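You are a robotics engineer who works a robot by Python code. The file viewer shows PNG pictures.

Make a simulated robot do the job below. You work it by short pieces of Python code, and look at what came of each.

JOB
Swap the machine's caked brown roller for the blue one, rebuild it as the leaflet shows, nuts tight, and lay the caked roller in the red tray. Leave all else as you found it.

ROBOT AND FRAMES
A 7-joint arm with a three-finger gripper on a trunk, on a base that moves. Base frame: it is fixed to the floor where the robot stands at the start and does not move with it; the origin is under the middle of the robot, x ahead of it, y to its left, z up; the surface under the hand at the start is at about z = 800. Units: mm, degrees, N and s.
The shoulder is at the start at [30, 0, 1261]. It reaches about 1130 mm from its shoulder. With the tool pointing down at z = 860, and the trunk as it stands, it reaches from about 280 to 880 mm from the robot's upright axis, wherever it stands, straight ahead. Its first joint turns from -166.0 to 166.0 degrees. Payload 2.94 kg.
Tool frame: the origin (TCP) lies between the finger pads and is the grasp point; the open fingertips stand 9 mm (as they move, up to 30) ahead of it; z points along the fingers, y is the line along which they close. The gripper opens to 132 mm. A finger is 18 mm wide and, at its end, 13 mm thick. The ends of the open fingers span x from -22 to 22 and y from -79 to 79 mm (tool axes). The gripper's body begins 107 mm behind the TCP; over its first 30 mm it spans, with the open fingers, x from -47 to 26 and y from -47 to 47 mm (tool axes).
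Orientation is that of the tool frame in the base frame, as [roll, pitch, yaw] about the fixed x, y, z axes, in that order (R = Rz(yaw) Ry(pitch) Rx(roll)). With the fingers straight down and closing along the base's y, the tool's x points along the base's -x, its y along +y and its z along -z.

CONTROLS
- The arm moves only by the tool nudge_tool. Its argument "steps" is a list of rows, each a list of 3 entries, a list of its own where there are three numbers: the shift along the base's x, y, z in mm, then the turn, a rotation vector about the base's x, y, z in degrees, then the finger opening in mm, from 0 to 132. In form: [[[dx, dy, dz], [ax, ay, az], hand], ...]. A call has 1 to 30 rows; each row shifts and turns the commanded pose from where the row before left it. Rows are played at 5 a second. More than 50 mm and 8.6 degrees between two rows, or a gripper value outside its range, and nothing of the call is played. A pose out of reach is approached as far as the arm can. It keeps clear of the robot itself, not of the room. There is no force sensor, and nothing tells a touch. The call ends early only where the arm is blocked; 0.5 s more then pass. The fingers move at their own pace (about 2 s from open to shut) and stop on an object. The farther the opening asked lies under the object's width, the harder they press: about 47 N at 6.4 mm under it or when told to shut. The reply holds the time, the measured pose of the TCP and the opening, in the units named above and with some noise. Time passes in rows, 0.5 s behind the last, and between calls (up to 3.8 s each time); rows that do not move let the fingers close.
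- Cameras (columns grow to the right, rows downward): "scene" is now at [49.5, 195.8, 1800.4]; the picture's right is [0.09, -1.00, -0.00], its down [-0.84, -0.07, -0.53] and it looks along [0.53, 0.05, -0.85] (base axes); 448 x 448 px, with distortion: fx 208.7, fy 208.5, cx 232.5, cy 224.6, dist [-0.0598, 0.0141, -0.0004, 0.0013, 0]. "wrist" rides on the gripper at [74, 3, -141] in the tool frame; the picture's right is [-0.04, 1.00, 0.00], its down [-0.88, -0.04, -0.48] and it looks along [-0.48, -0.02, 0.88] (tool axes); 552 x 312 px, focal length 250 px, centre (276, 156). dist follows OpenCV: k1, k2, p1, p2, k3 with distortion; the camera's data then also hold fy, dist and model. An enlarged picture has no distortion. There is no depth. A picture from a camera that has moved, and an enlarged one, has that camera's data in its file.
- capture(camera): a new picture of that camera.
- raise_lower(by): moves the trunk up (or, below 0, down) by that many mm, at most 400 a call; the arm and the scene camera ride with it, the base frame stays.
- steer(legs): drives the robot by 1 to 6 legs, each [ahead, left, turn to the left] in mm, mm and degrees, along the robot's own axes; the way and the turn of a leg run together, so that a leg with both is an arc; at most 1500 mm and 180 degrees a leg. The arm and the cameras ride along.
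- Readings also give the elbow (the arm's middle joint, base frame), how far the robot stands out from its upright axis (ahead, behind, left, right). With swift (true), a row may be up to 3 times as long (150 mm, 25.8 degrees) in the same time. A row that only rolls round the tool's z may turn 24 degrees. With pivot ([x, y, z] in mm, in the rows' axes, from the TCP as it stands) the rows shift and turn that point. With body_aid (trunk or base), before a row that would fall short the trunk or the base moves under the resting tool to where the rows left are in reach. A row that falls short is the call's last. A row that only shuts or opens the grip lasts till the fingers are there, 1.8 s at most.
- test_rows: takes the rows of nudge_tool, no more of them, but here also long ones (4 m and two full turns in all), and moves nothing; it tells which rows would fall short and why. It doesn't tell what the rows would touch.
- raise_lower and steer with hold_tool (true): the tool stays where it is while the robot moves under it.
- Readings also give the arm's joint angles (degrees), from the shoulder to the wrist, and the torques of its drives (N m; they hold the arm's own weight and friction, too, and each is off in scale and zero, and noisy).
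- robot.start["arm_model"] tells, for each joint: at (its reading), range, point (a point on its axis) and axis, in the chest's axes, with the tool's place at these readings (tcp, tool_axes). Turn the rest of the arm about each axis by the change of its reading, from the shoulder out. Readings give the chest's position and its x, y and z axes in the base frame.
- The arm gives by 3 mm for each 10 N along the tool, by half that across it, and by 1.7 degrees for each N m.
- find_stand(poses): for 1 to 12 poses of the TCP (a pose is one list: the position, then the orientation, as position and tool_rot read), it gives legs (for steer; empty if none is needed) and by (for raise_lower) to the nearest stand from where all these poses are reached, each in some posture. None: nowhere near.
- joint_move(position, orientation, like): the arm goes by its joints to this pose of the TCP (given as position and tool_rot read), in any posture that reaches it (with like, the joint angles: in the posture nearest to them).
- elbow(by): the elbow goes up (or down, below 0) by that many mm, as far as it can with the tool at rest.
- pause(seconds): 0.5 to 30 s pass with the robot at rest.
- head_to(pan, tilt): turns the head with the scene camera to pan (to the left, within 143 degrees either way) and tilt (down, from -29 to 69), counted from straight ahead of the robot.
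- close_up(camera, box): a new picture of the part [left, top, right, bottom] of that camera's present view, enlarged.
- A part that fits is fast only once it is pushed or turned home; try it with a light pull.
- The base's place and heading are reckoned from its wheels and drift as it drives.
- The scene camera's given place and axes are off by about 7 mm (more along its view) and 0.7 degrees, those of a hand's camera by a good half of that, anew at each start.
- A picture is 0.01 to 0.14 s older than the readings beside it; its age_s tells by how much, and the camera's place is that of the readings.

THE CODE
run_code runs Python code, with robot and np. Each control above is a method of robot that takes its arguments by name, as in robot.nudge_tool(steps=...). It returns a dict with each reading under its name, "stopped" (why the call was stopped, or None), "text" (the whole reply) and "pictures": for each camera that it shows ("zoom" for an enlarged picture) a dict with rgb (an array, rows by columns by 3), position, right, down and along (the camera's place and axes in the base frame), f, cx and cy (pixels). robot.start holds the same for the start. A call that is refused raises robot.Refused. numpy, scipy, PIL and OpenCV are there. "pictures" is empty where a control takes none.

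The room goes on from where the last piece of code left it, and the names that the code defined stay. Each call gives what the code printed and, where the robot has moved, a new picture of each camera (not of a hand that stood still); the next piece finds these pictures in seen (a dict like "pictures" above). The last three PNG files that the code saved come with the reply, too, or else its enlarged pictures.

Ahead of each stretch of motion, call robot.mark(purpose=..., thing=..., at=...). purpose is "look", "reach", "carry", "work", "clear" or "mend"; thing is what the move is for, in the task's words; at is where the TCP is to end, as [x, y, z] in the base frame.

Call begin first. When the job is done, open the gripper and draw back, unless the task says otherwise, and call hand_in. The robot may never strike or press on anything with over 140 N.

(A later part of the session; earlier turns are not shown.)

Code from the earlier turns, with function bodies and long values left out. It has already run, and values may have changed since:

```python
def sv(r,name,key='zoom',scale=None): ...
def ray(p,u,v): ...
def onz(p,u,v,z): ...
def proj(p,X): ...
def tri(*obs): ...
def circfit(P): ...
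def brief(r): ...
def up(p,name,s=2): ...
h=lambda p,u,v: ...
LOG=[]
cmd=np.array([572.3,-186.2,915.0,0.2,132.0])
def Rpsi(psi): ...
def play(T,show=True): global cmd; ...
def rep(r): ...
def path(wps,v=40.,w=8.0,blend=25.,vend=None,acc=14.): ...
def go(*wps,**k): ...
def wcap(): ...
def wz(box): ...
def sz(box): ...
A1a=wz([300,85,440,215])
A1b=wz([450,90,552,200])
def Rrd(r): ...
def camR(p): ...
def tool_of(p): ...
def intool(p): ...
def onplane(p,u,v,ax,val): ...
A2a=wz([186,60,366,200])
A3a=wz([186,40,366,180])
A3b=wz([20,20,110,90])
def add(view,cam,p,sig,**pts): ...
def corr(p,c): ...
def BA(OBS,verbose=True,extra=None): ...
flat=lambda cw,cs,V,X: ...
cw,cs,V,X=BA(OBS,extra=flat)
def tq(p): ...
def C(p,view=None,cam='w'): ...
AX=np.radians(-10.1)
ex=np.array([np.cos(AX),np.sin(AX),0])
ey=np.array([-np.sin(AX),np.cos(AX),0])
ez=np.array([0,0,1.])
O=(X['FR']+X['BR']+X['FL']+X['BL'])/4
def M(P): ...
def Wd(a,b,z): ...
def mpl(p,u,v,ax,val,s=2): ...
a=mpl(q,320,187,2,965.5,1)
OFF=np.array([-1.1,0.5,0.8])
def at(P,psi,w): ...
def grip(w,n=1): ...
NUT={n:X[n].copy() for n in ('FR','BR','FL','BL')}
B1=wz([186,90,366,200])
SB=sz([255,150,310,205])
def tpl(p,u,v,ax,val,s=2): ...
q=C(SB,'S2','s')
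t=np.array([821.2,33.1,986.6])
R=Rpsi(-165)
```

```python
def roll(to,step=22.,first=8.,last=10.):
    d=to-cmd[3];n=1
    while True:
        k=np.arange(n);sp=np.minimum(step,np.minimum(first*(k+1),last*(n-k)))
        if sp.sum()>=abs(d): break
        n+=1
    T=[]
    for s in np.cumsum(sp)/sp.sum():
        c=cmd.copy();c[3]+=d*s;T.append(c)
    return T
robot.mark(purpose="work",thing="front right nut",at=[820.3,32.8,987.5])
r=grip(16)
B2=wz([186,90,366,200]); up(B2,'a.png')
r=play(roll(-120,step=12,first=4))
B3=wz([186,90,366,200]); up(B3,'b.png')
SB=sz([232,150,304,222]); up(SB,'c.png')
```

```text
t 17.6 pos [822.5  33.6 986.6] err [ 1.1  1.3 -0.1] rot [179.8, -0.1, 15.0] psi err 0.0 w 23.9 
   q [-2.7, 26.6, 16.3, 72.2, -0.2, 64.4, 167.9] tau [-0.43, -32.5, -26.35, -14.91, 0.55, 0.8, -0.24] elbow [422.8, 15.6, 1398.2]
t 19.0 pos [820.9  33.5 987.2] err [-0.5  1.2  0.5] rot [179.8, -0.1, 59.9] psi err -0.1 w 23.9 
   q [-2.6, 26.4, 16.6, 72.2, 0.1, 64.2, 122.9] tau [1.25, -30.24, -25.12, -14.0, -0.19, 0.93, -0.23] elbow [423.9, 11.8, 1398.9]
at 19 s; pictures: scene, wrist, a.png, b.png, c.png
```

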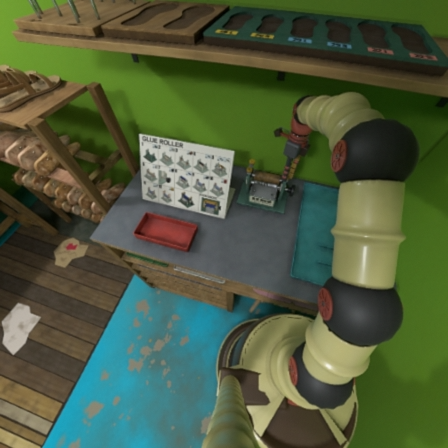

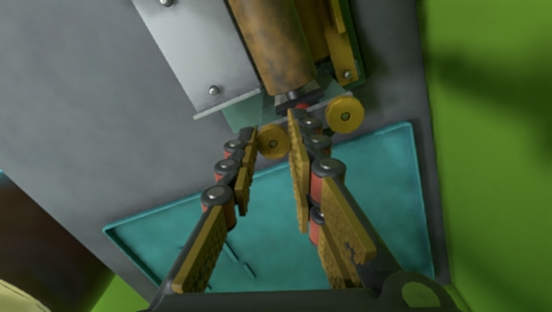

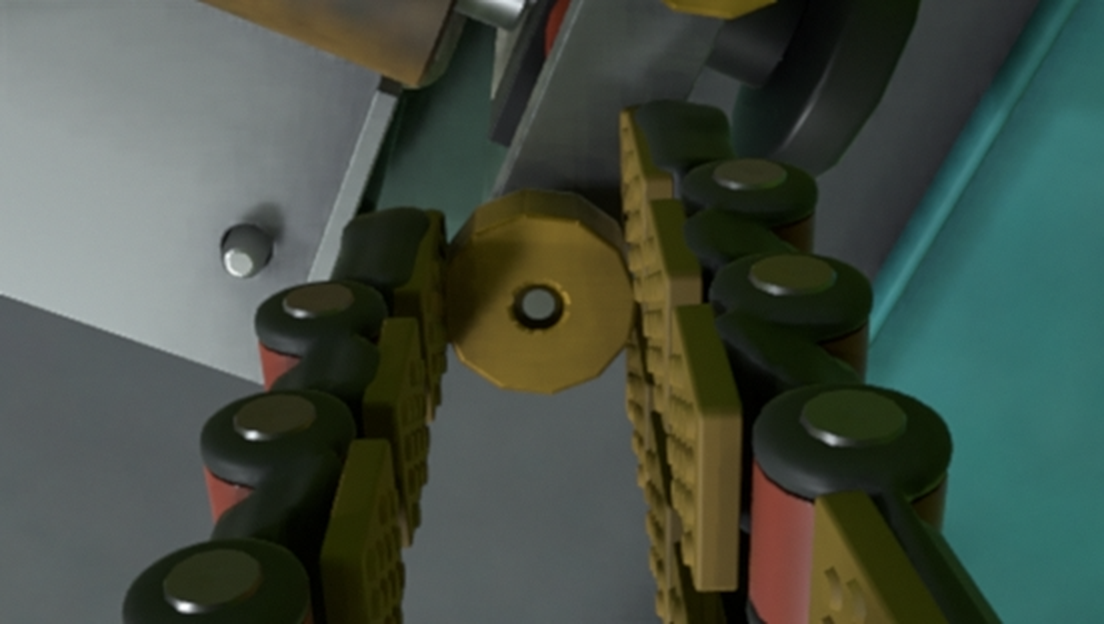

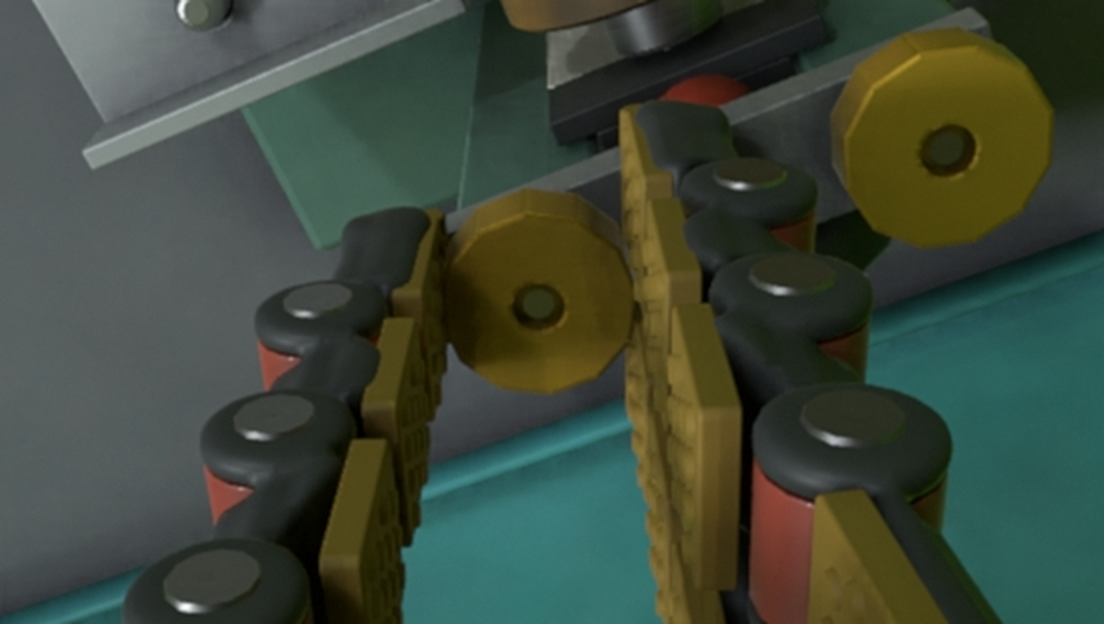

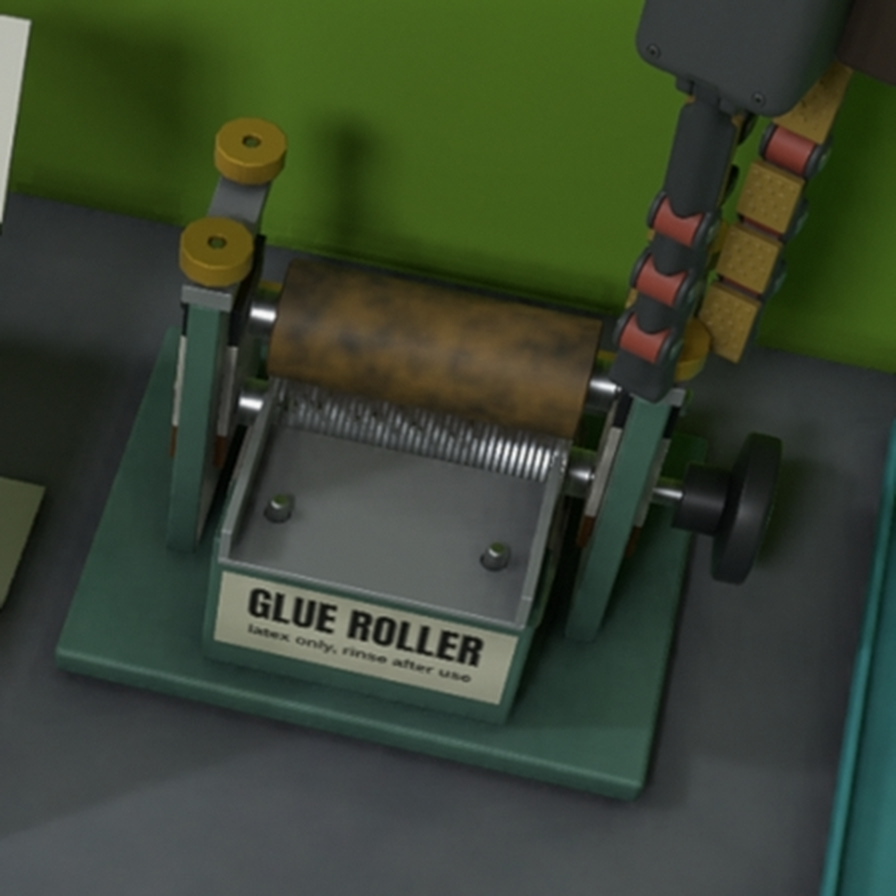

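```python
r=play(roll(170))
B4=wz([186,90,366,200]); up(B4,'a.png'); B4w=wcap(); print(tool_of(B4w)[0])
SB=sz([260,155,310,205]); up(SB,'b.png')
B4z=wz([250,125,296,163]); up(B4z,'c.png')
```

```text
t 22.4 pos [821.7  33.5 988.9] err [0.3 1.2 2.2] rot [179.8, -0.2, -9.7] psi err 0.3 w 23.9 
   q [-2.6, 26.1, 17.4, 71.4, -0.2, 64.6, -167.5] tau [-0.38, -30.43, -24.54, -13.39, 0.2, 0.86, -0.22] elbow [424.1, 13.5, 1397.8]
[821.53  31.36 988.18]
at 22 s; pictures: scene, wrist, a.png, b.png, c.png
```

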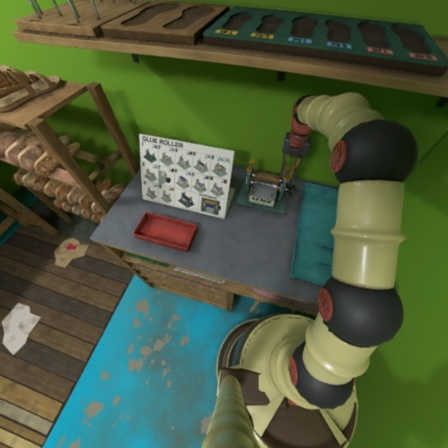

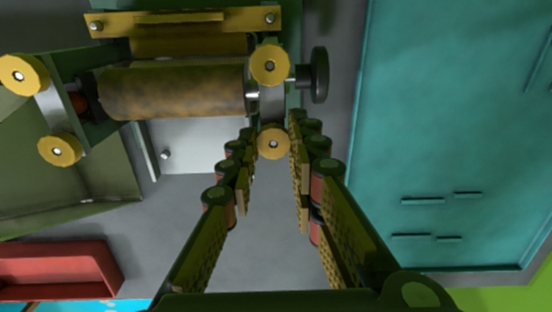

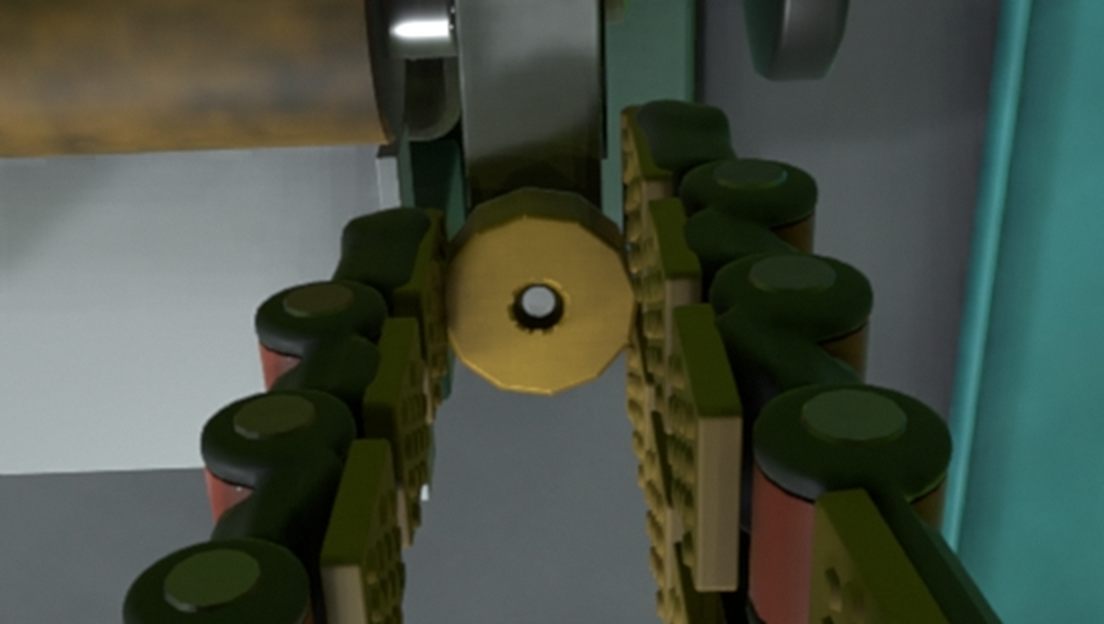

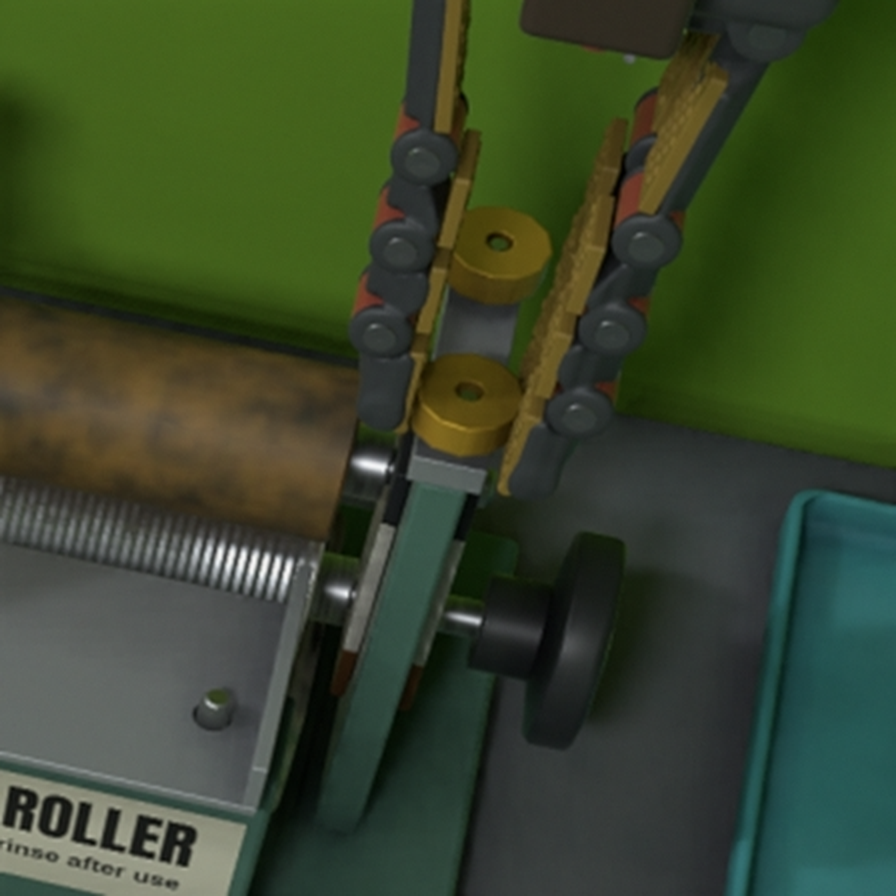

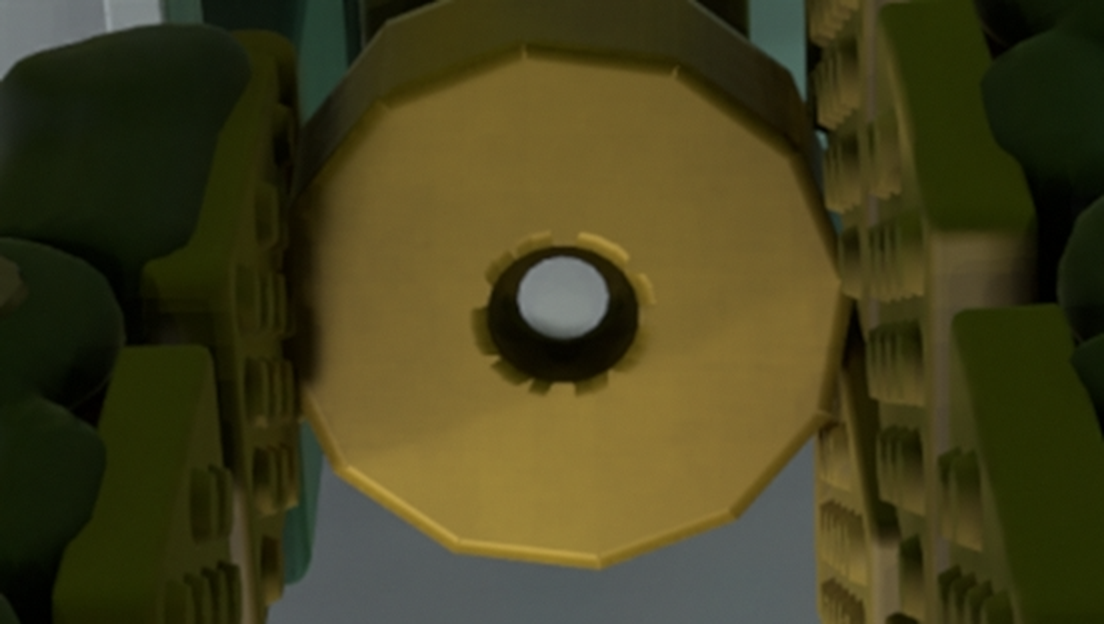

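```python
c=cmd.copy();c[2]+=4;r=play([c])
B5z=wz([250,125,296,163]); up(B5z,'a.png'); print(tool_of(wcap())[0])
```

```text
t 22.7 pos [821.7  33.5 988.9] err [ 0.3  1.2 -1.8] rot [179.8, -0.2, -9.6] psi err 0.4 w 23.9 
   q [-2.7, 25.9, 17.5, 71.5, -0.2, 64.5, -167.5] tau [-0.51, -33.47, -26.8, -15.11, -0.04, 1.04, -0.18] elbow [417.5, 15.3, 1399.1]
[821.51  31.33 988.2 ]
at 23 s; pictures: scene, wrist, a.png
```

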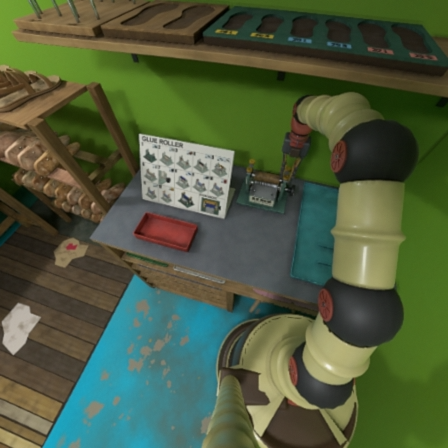

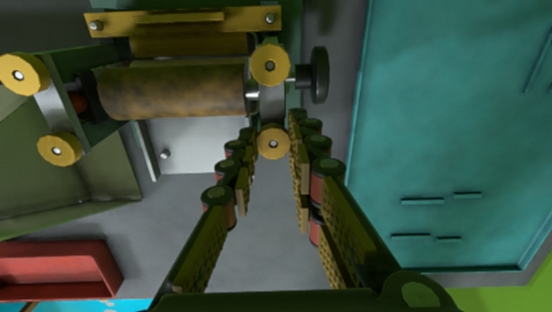

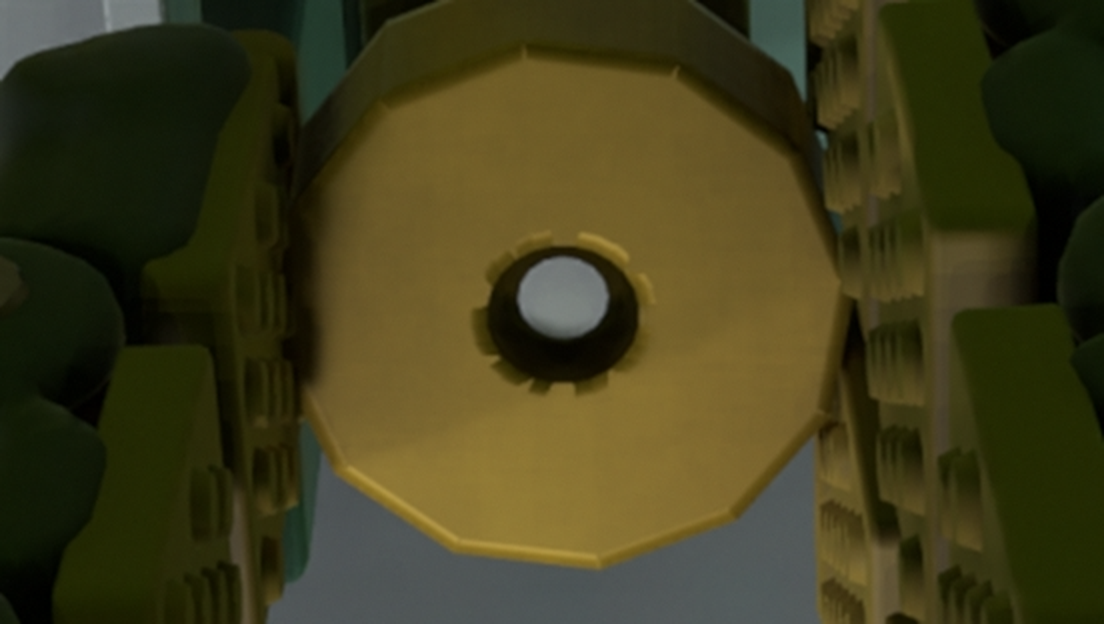

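```python
def step(dz=0,w=None,dx=0,dy=0):
    c=cmd.copy();c[2]+=dz;c[0]+=dx;c[1]+=dy
    if w is not None:c[4]=w
    return c
class Seq:
    """collects rows so that they are played without pauses"""
    def __init__(s): s.T=[]
    def _do(s,f):
        global cmd
        keep=cmd.copy()
        if s.T: cmd=s.T[-1].copy()
        try: s.T+=f()
        finally: cmd=keep
        return s
    def step(s,**k): return s._do(lambda:[step(**k)])
    def grip(s,w): return s._do(lambda:[step(w=w)])
    def roll(s,to,**k): return s._do(lambda:roll(to,**k))
    def go(s,*wps,**k): return s._do(lambda:path(wps,**k))
    def play(s,show=True): return play(s.T,show)
robot.mark(purpose="work",thing="front right nut",at=[820.3,32.8,991])
Seq().step(dz=-2.3).grip(34).roll(-165,step=24,first=12,last=12).grip(16).play()
B6=wz([250,125,296,163]); up(B6,'a.png')
r=Seq().step(dz=3.5).roll(170,step=24).play()
B7=wz([250,125,296,163]); up(B7,'b.png'); print(tool_of(wcap())[0])
SB=sz([260,155,310,205]); up(SB,'c.png')
```

```text
t 28.3 pos [820.2  33.4 987.4] err [-1.2  1.1 -1. ] rot [179.8, 0.2, 15.1] psi err 0.1 w 23.9 
   q [-2.7, 25.9, 18.1, 70.6, -0.2, 65.2, 167.9] tau [0.78, -31.52, -27.35, -16.18, -0.33, -0.06, -0.22] elbow [424.7, 13.4, 1396.4]
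t 32.1 pos [820.5  33.3 989.4] err [-0.9  1.  -2.5] rot [-180.0, -0.1, -9.9] psi err 0.1 w 23.9 
   q [-2.6, 25.3, 18.8, 70.5, 0.0, 65.0, -167.3] tau [0.49, -37.97, -32.48, -20.11, -0.28, -0.4, -0.23] elbow [420.5, 11.9, 1396.7]
[821.    33.07 988.56]
at 32 s; pictures: scene, wrist, a.png, b.png, c.png
```

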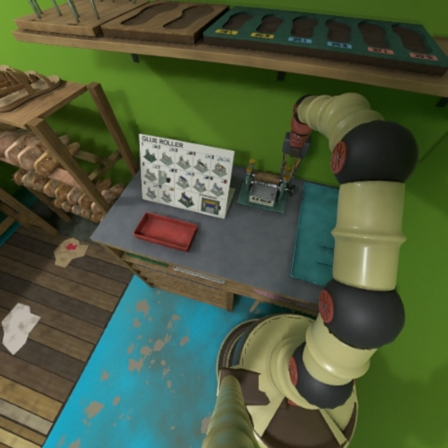

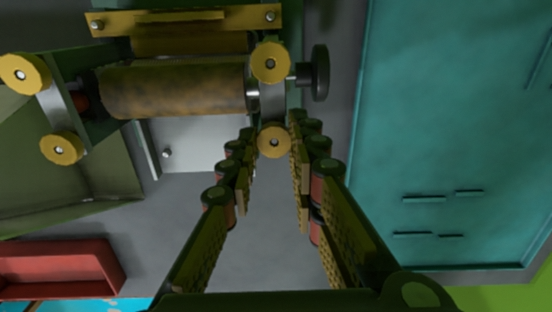

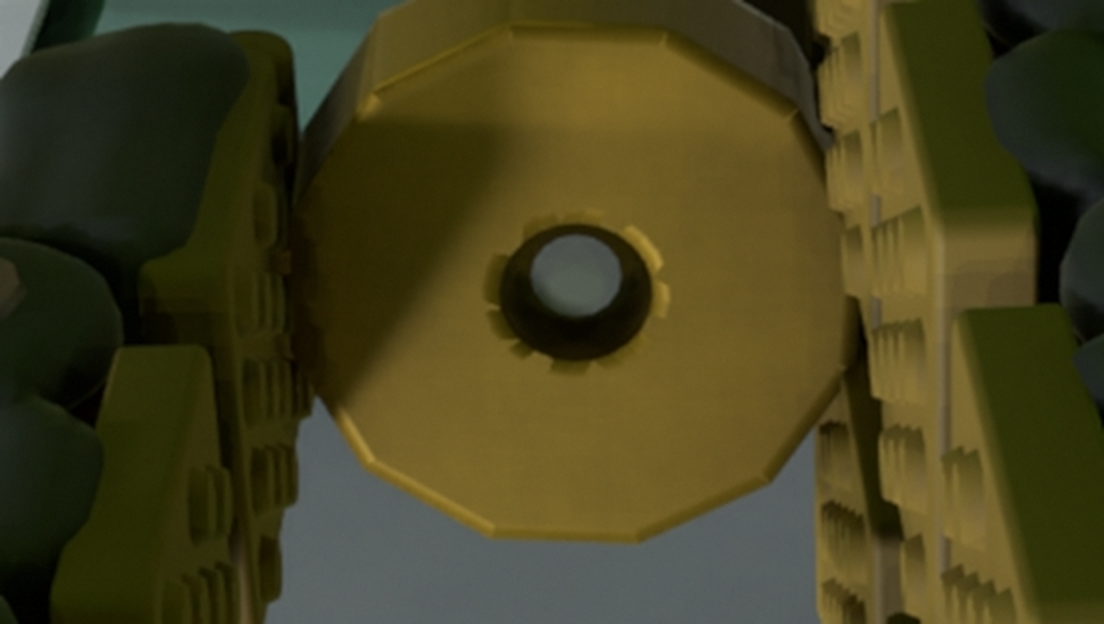

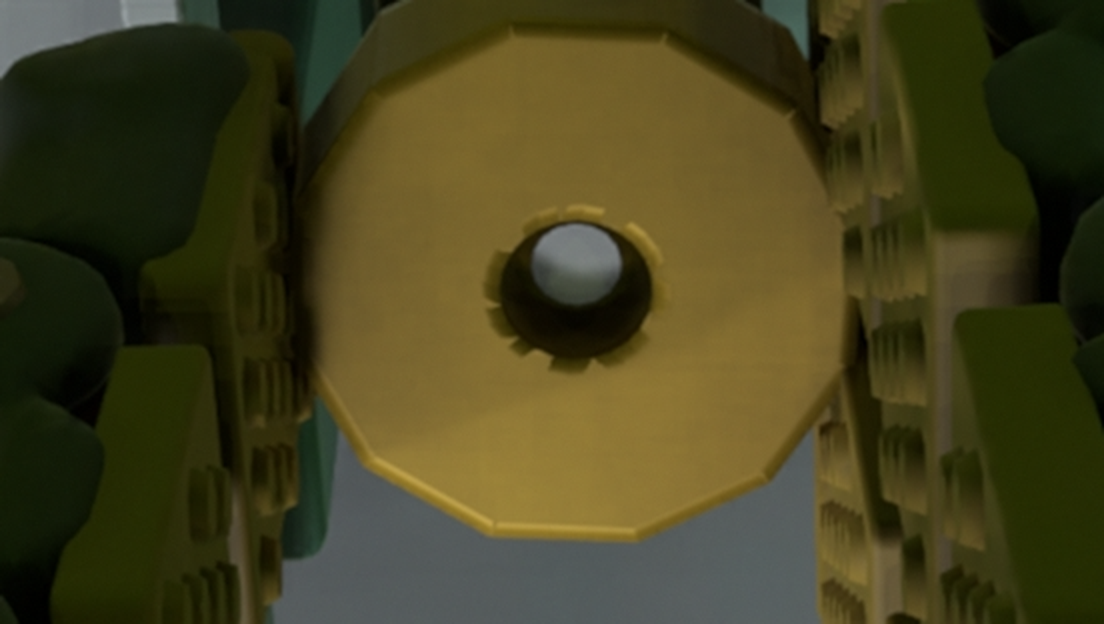

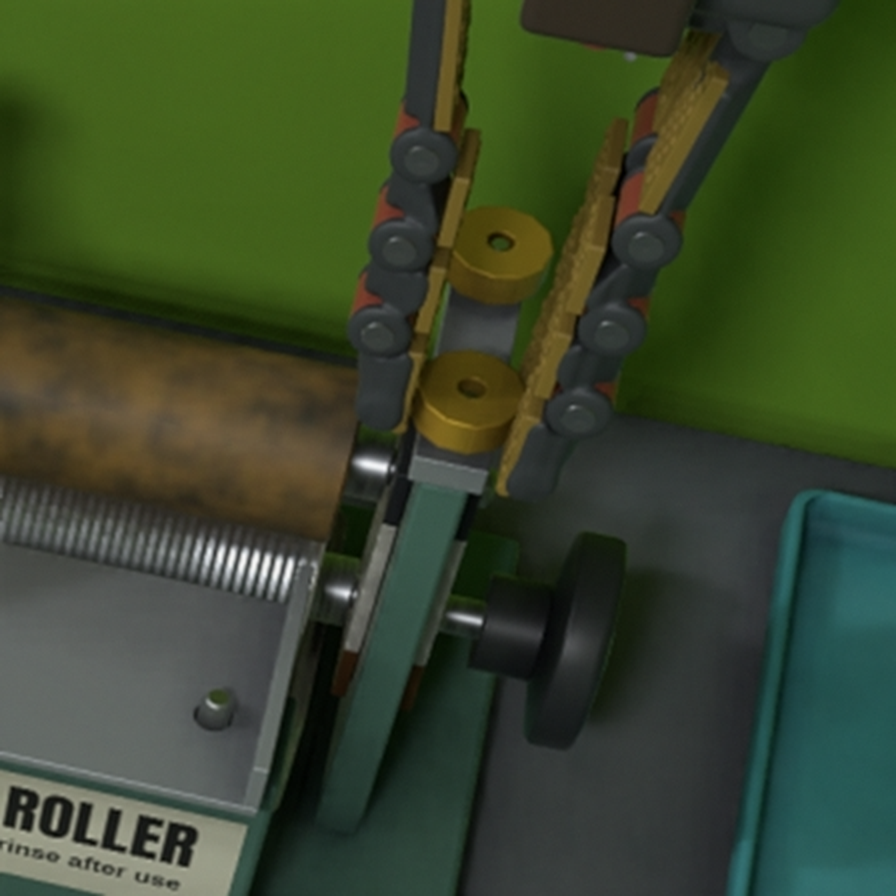

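```python
Seq().step(dz=-2.2).grip(34).roll(-165,step=24,first=12,last=12).grip(16).play()
B8=wz([250,125,296,163]); up(B8,'a.png')
r=Seq().step(dz=3.5).roll(0,step=24).play()
B9=wz([250,125,296,163]); up(B9,'b.png'); print(tool_of(wcap())[0])
B9w=wcap(); B9a=wz([330,0,552,200]); up(B9a,'c.png')
```

```text
t 37.4 pos [821.   33.1 988.5] err [-0.4  0.8 -1.2] rot [179.9, -0.1, 15.0] psi err 0.0 w 23.9 
   q [-2.7, 25.2, 19.2, 70.0, -0.1, 65.1, 167.7] tau [-0.81, -29.6, -25.87, -15.5, 0.56, 0.08, -0.26] elbow [419.4, 12.1, 1396.8]
t 39.8 pos [819.9  32.6 990.1] err [-1.5  0.3 -3.1] rot [-179.9, -0.3, 179.9] psi err -0.1 w 23.9 
   q [-2.6, 25.2, 19.3, 69.8, -0.1, 65.7, 2.9] tau [-0.9, -36.23, -31.99, -19.8, 0.36, -0.46, -0.21] elbow [419.4, 12.1, 1396.8]
[820.17  33.21 990.46]
at 40 s; pictures: scene, wrist, a.png, b.png, c.png
```

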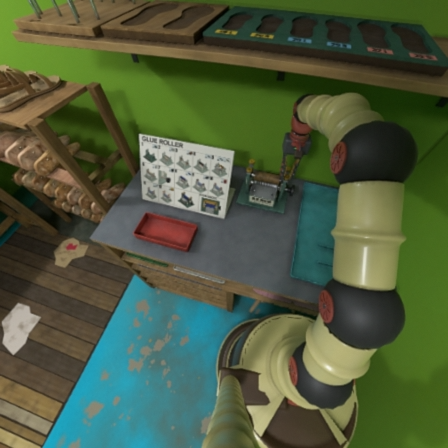

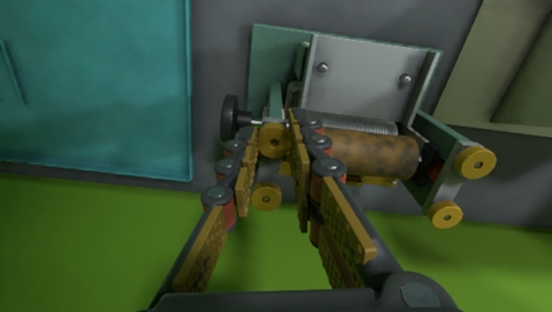

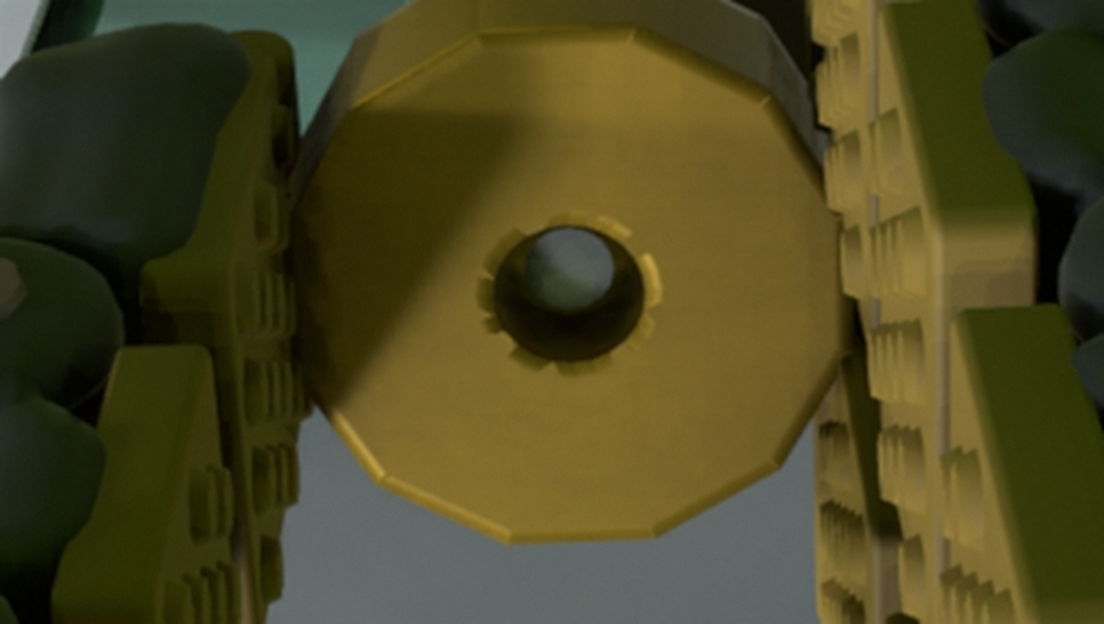

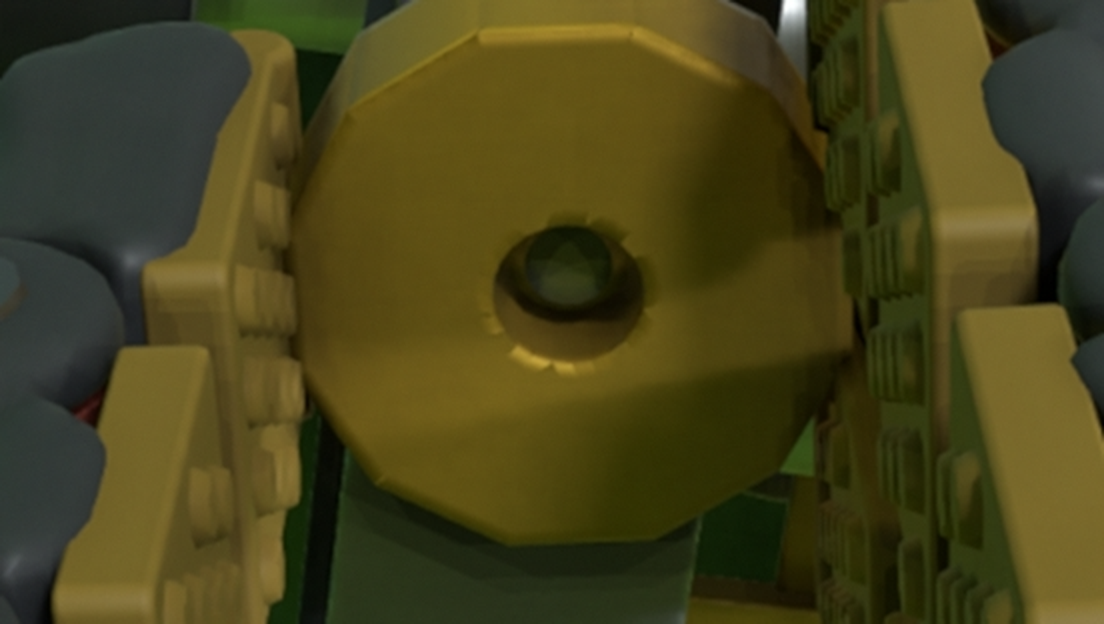

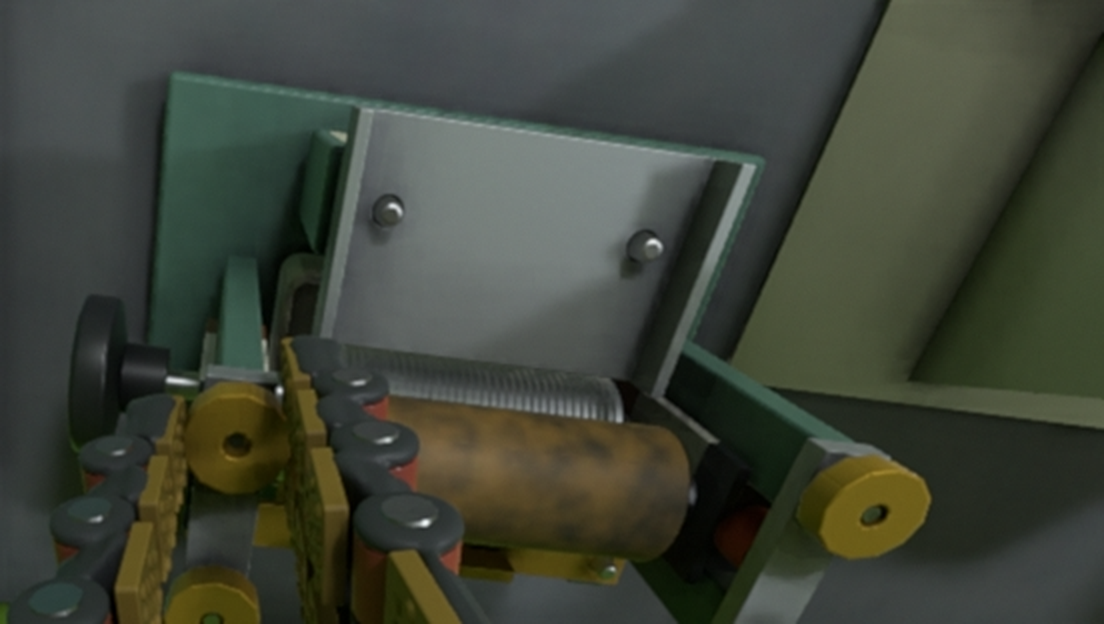

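```python
B9b=wz([405,125,475,205]); up(B9b,'a.png')
r=Seq().roll(170,step=24).play()
B10=wz([250,125,296,163]); up(B10,'b.png'); B10w=wcap(); print(tool_of(B10w)[0])
B10b=wz([20,60,130,150]); up(B10b,'c.png')
```

```text
t 41.9 pos [822.1  32.4 990.6] err [ 0.7  0.1 -2.6] rot [179.8, 0.0, -10.1] psi err -0.1 w 23.9 
   q [-2.7, 25.0, 19.4, 69.8, -0.2, 65.4, -167.1] tau [0.64, -35.37, -30.53, -18.51, -0.26, 0.32, -0.25] elbow [418.7, 15.0, 1395.0]
[820.92  32.78 990.69]
at 42 s; pictures: scene, wrist, a.png, b.png, c.png
```

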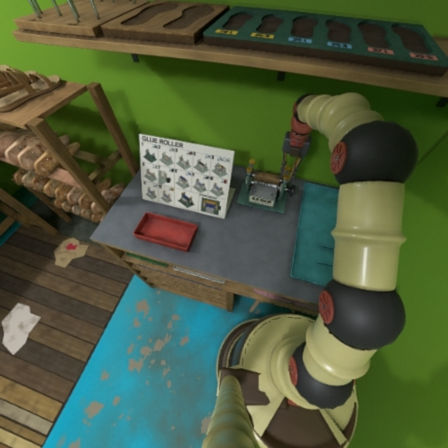

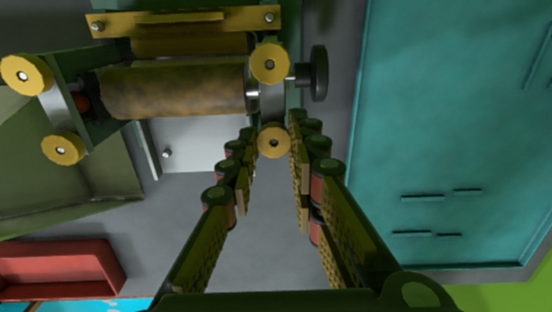

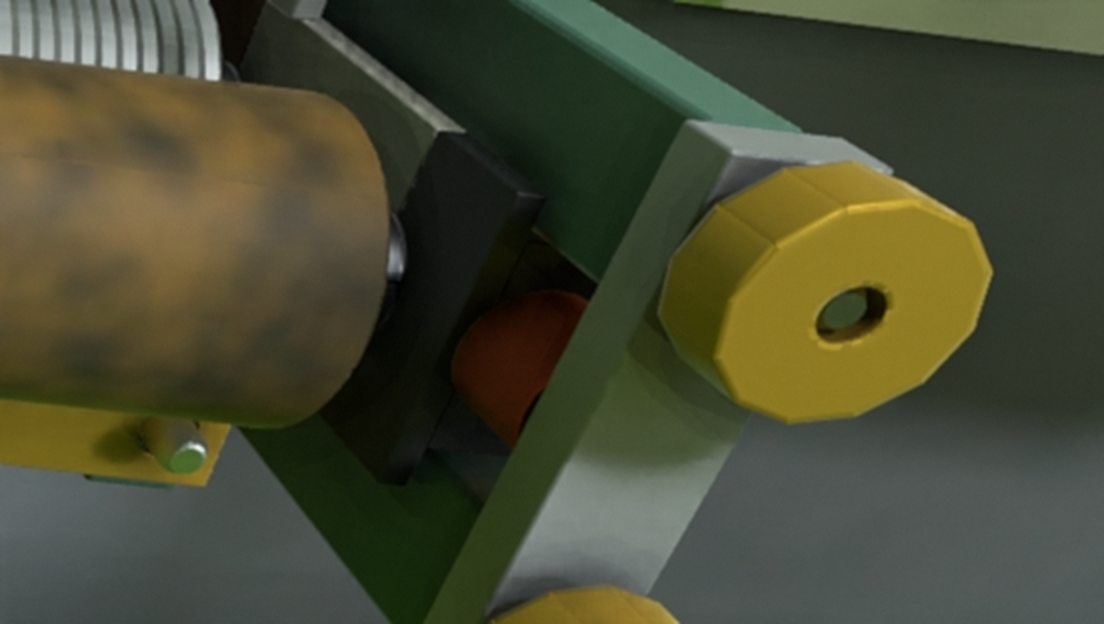

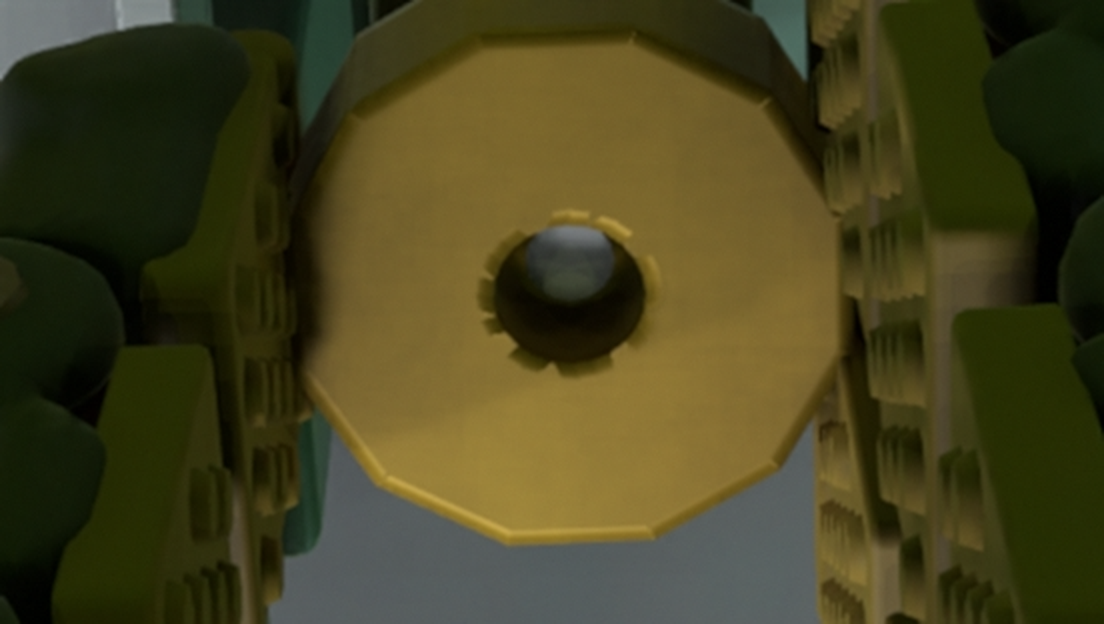

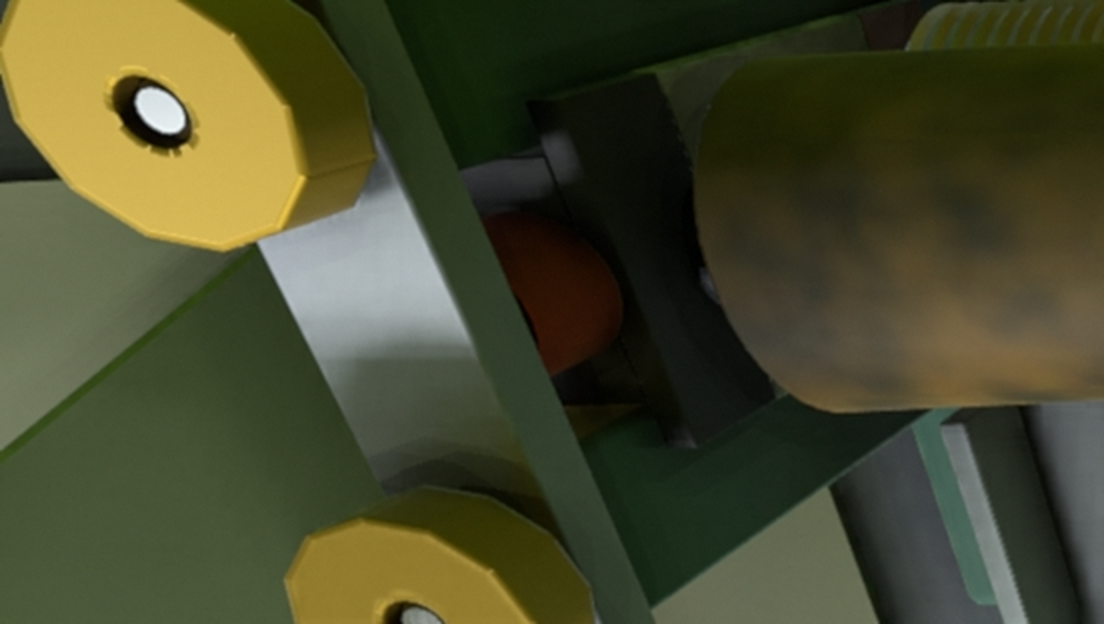

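```python
Seq().step(dz=-2.3).grip(34).roll(-165,step=24,first=12,last=12).grip(16).play()
B8=wz([250,125,296,163]); up(B8,'a.png')
r=Seq().step(dz=3.5).roll(0,step=24).play()
B9=wz([250,125,296,163]); up(B9,'b.png'); print(tool_of(wcap())[0])
SB=sz([260,155,310,205]); up(SB,'c.png')
```

```text
t 47.5 pos [820.5  33.5 991.2] err [-0.9  1.2  0.3] rot [179.8, 0.0, 15.1] psi err 0.1 w 23.9 
   q [-2.7, 24.9, 19.8, 69.6, -0.2, 65.4, 167.8] tau [0.86, -31.27, -27.32, -16.46, -0.3, 0.0, -0.26] elbow [418.7, 15.0, 1395.0]
t 49.9 pos [822.1  31.1 991.8] err [ 0.7 -1.2 -2.6] rot [-179.6, -0.3, -179.8] psi err 0.2 w 23.9 
   q [-2.7, 25.1, 19.9, 69.6, -0.3, 65.4, 2.7] tau [-2.11, -38.72, -32.38, -19.33, 0.75, -0.26, -0.19] elbow [421.6, 12.7, 1399.7]
[821.31  33.26 991.24]
at 50 s; pictures: scene, wrist, a.png, b.png, c.png
```

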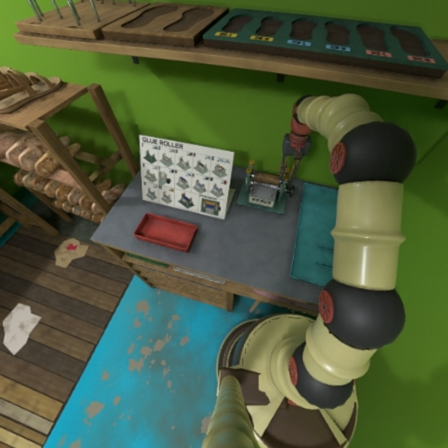

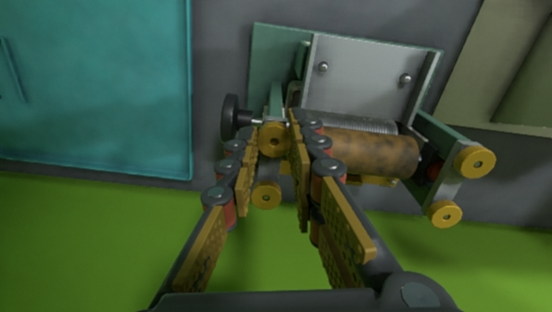

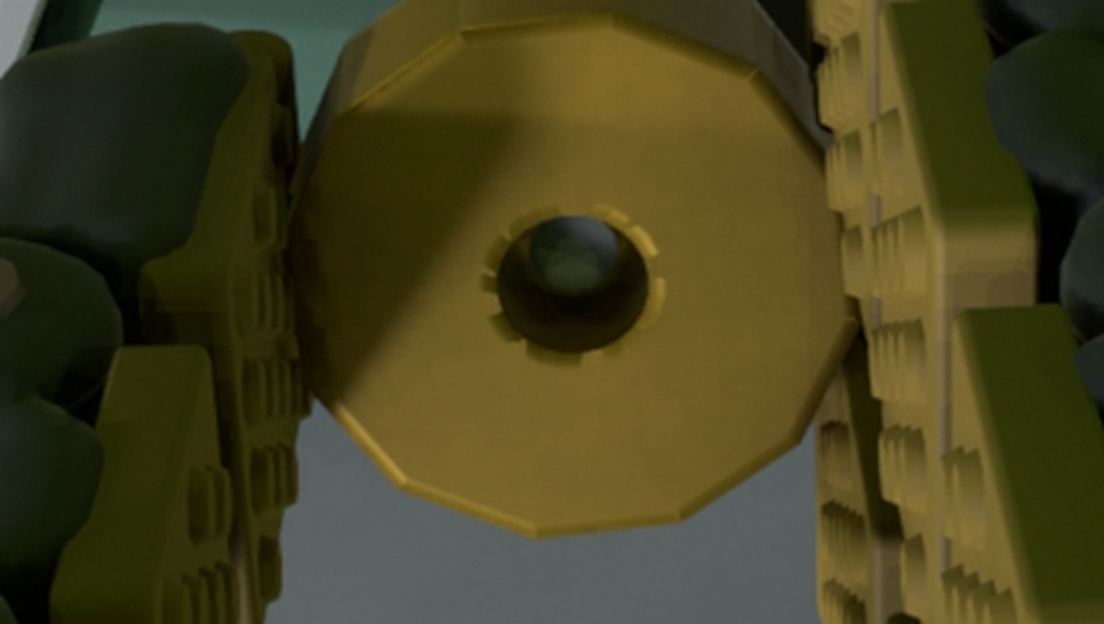

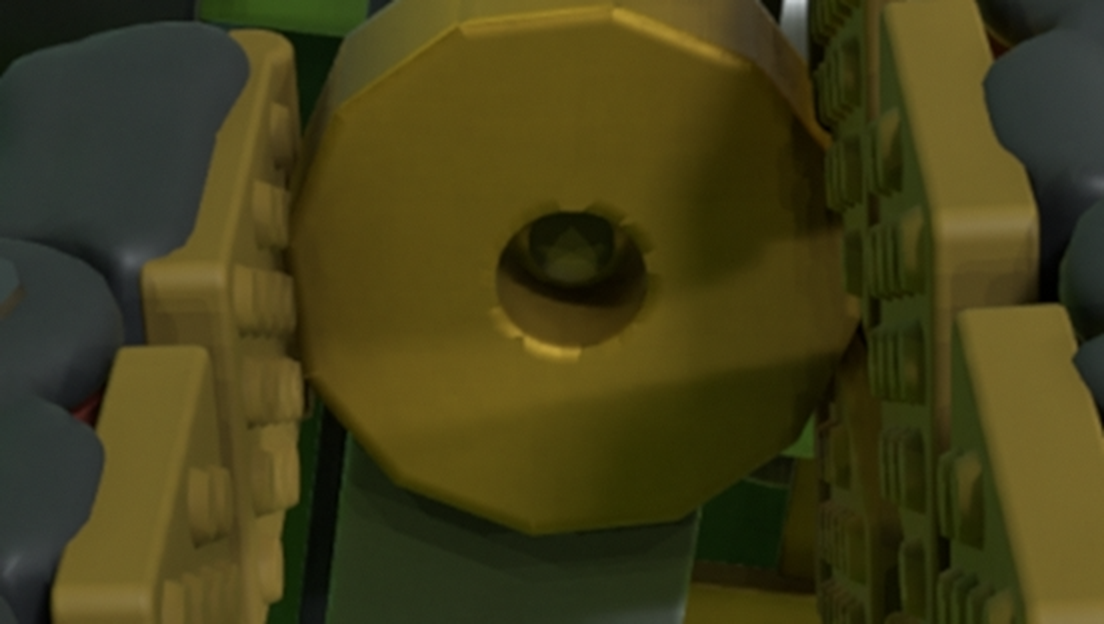

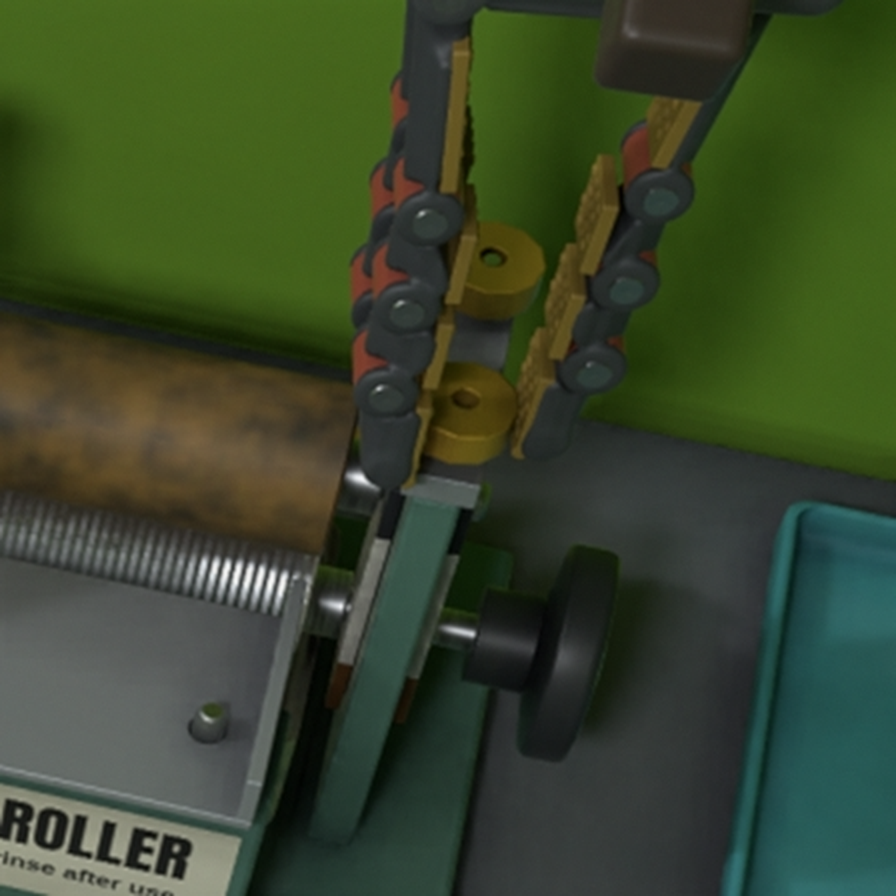

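```python
r=Seq().roll(170,step=24).play()
B10=wz([250,125,296,163]); up(B10,'a.png'); print(tool_of(wcap())[0])
for c_,r_ in LOG: print(r_['time_s'],r_['robot x, y, heading'],r_['chest position'],r_['trunk travel left (down, up)'],r_['chest axes'][2],r_['head pan, tilt'])
SB=sz([260,155,310,205]); up(SB,'b.png'); print(SB['position'],SB['along'].round(4).tolist())
```

```text
t 52.0 pos [820.4  33.1 991.7] err [-1.   0.8 -2.7] rot [-179.9, -0.1, -9.9] psi err 0.1 w 23.9 
   q [-2.6, 24.8, 20.1, 69.8, 0.1, 64.9, -167.4] tau [1.09, -35.69, -31.09, -18.9, -0.4, -0.18, -0.23] elbow [419.5, 11.0, 1402.7]
[819.79  31.82 992.22]
9.2 [109.4, -0.9, 0.2] [115.1, 0.2, 1060.9] [-125.0, 415.0] [0.005, 0.0005, 1.0] [5.0, 57.8]
12.2 [109.4, -0.9, 0.2] [115.4, 0.7, 1060.9] [-125.0, 415.0] [0.0053, 0.0009, 1.0] [5.0, 57.8]
14.8 [109.4, -0.9, 0.2] [115.9, 0.3, 1061.9] [-125.0, 415.0] [0.0056, 0.0012, 1.0] [5.0, 57.8]
16.1 [109.4, -0.9, 0.2] [115.8, 0.3, 1061.9] [-125.0, 415.0] [0.0056, 0.0012, 1.0] [5.0, 57.8]
17.6 [109.4, -0.9, 0.2] [116.1, -0.2, 1061.3] [-125.0, 415.0] [0.0062, 0.0008, 1.0] [5.0, 57.8]
19.0 [109.4, -0.9, 0.2] [115.8, 0.2, 1061.3] [-125.0, 415.0] [0.0059, 0.0012, 1.0] [5.0, 57.8]
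22.4 [109.4, -0.8, 0.2] [115.8, -0.1, 1061.3] [-125.0, 415.0] [0.0059, 0.0009, 1.0] [5.0, 57.8]
22.7 [109.4, -0.9, 0.2] [116.4, -0.1, 1061.2] [-125.0, 415.0] [0.0065, 0.0009, 1.0] [5.0, 57.8]
28.3 [109.4, -0.9, 0.2] [115.5, 0.4, 1061.8] [-125.0, 415.0] [0.0056, 0.0011, 1.0] [5.0, 57.8]
32.1 [109.4, -0.9, 0.2] [116.9, 0.1, 1061.8] [-125.0, 415.0] [0.0065, 0.0011, 1.0] [5.0, 57.8]
37.4 [109.4, -0.9, 0.2] [114.8, -0.1, 1062.1] [-125.0, 415.0] [0.0053, 0.0007, 1.0] [5.0, 57.8]
39.8 [109.4, -0.9, 0.2] [116.8, 1.2, 1062.2] [-125.0, 415.0] [0.0061, 0.0007, 1.0] [5.0, 57.8]
41.9 [109.4, -0.9, 0.2] [117.2, 1.7, 1062.2] [-125.0, 415.0] [0.0064, 0.0011, 1.0] [5.0, 57.8]
47.5 [109.4, -0.9, 0.2] [116.3, 1.6, 1062.2] [-125.0, 415.0] [0.0055, 0.0011, 1.0] [5.0, 57.8]
49.9 [109.4, -0.9, 0.2] [117.7, 0.1, 1066.7] [-125.0, 415.0] [0.0066, 0.0005, 1.0] [5.0, 57.8]
52.0 [109.4, -0.9, 0.2] [116.1, 1.6, 1065.9] [-131.0, 409.0] [0.0062, 0.0012, 1.0] [5.0, 57.8]
[ 162.7  197.9 1606.4] [0.5261, 0.0463, -0.8492]
at 52 s; pictures: scene, wrist, a.png, b.png
```

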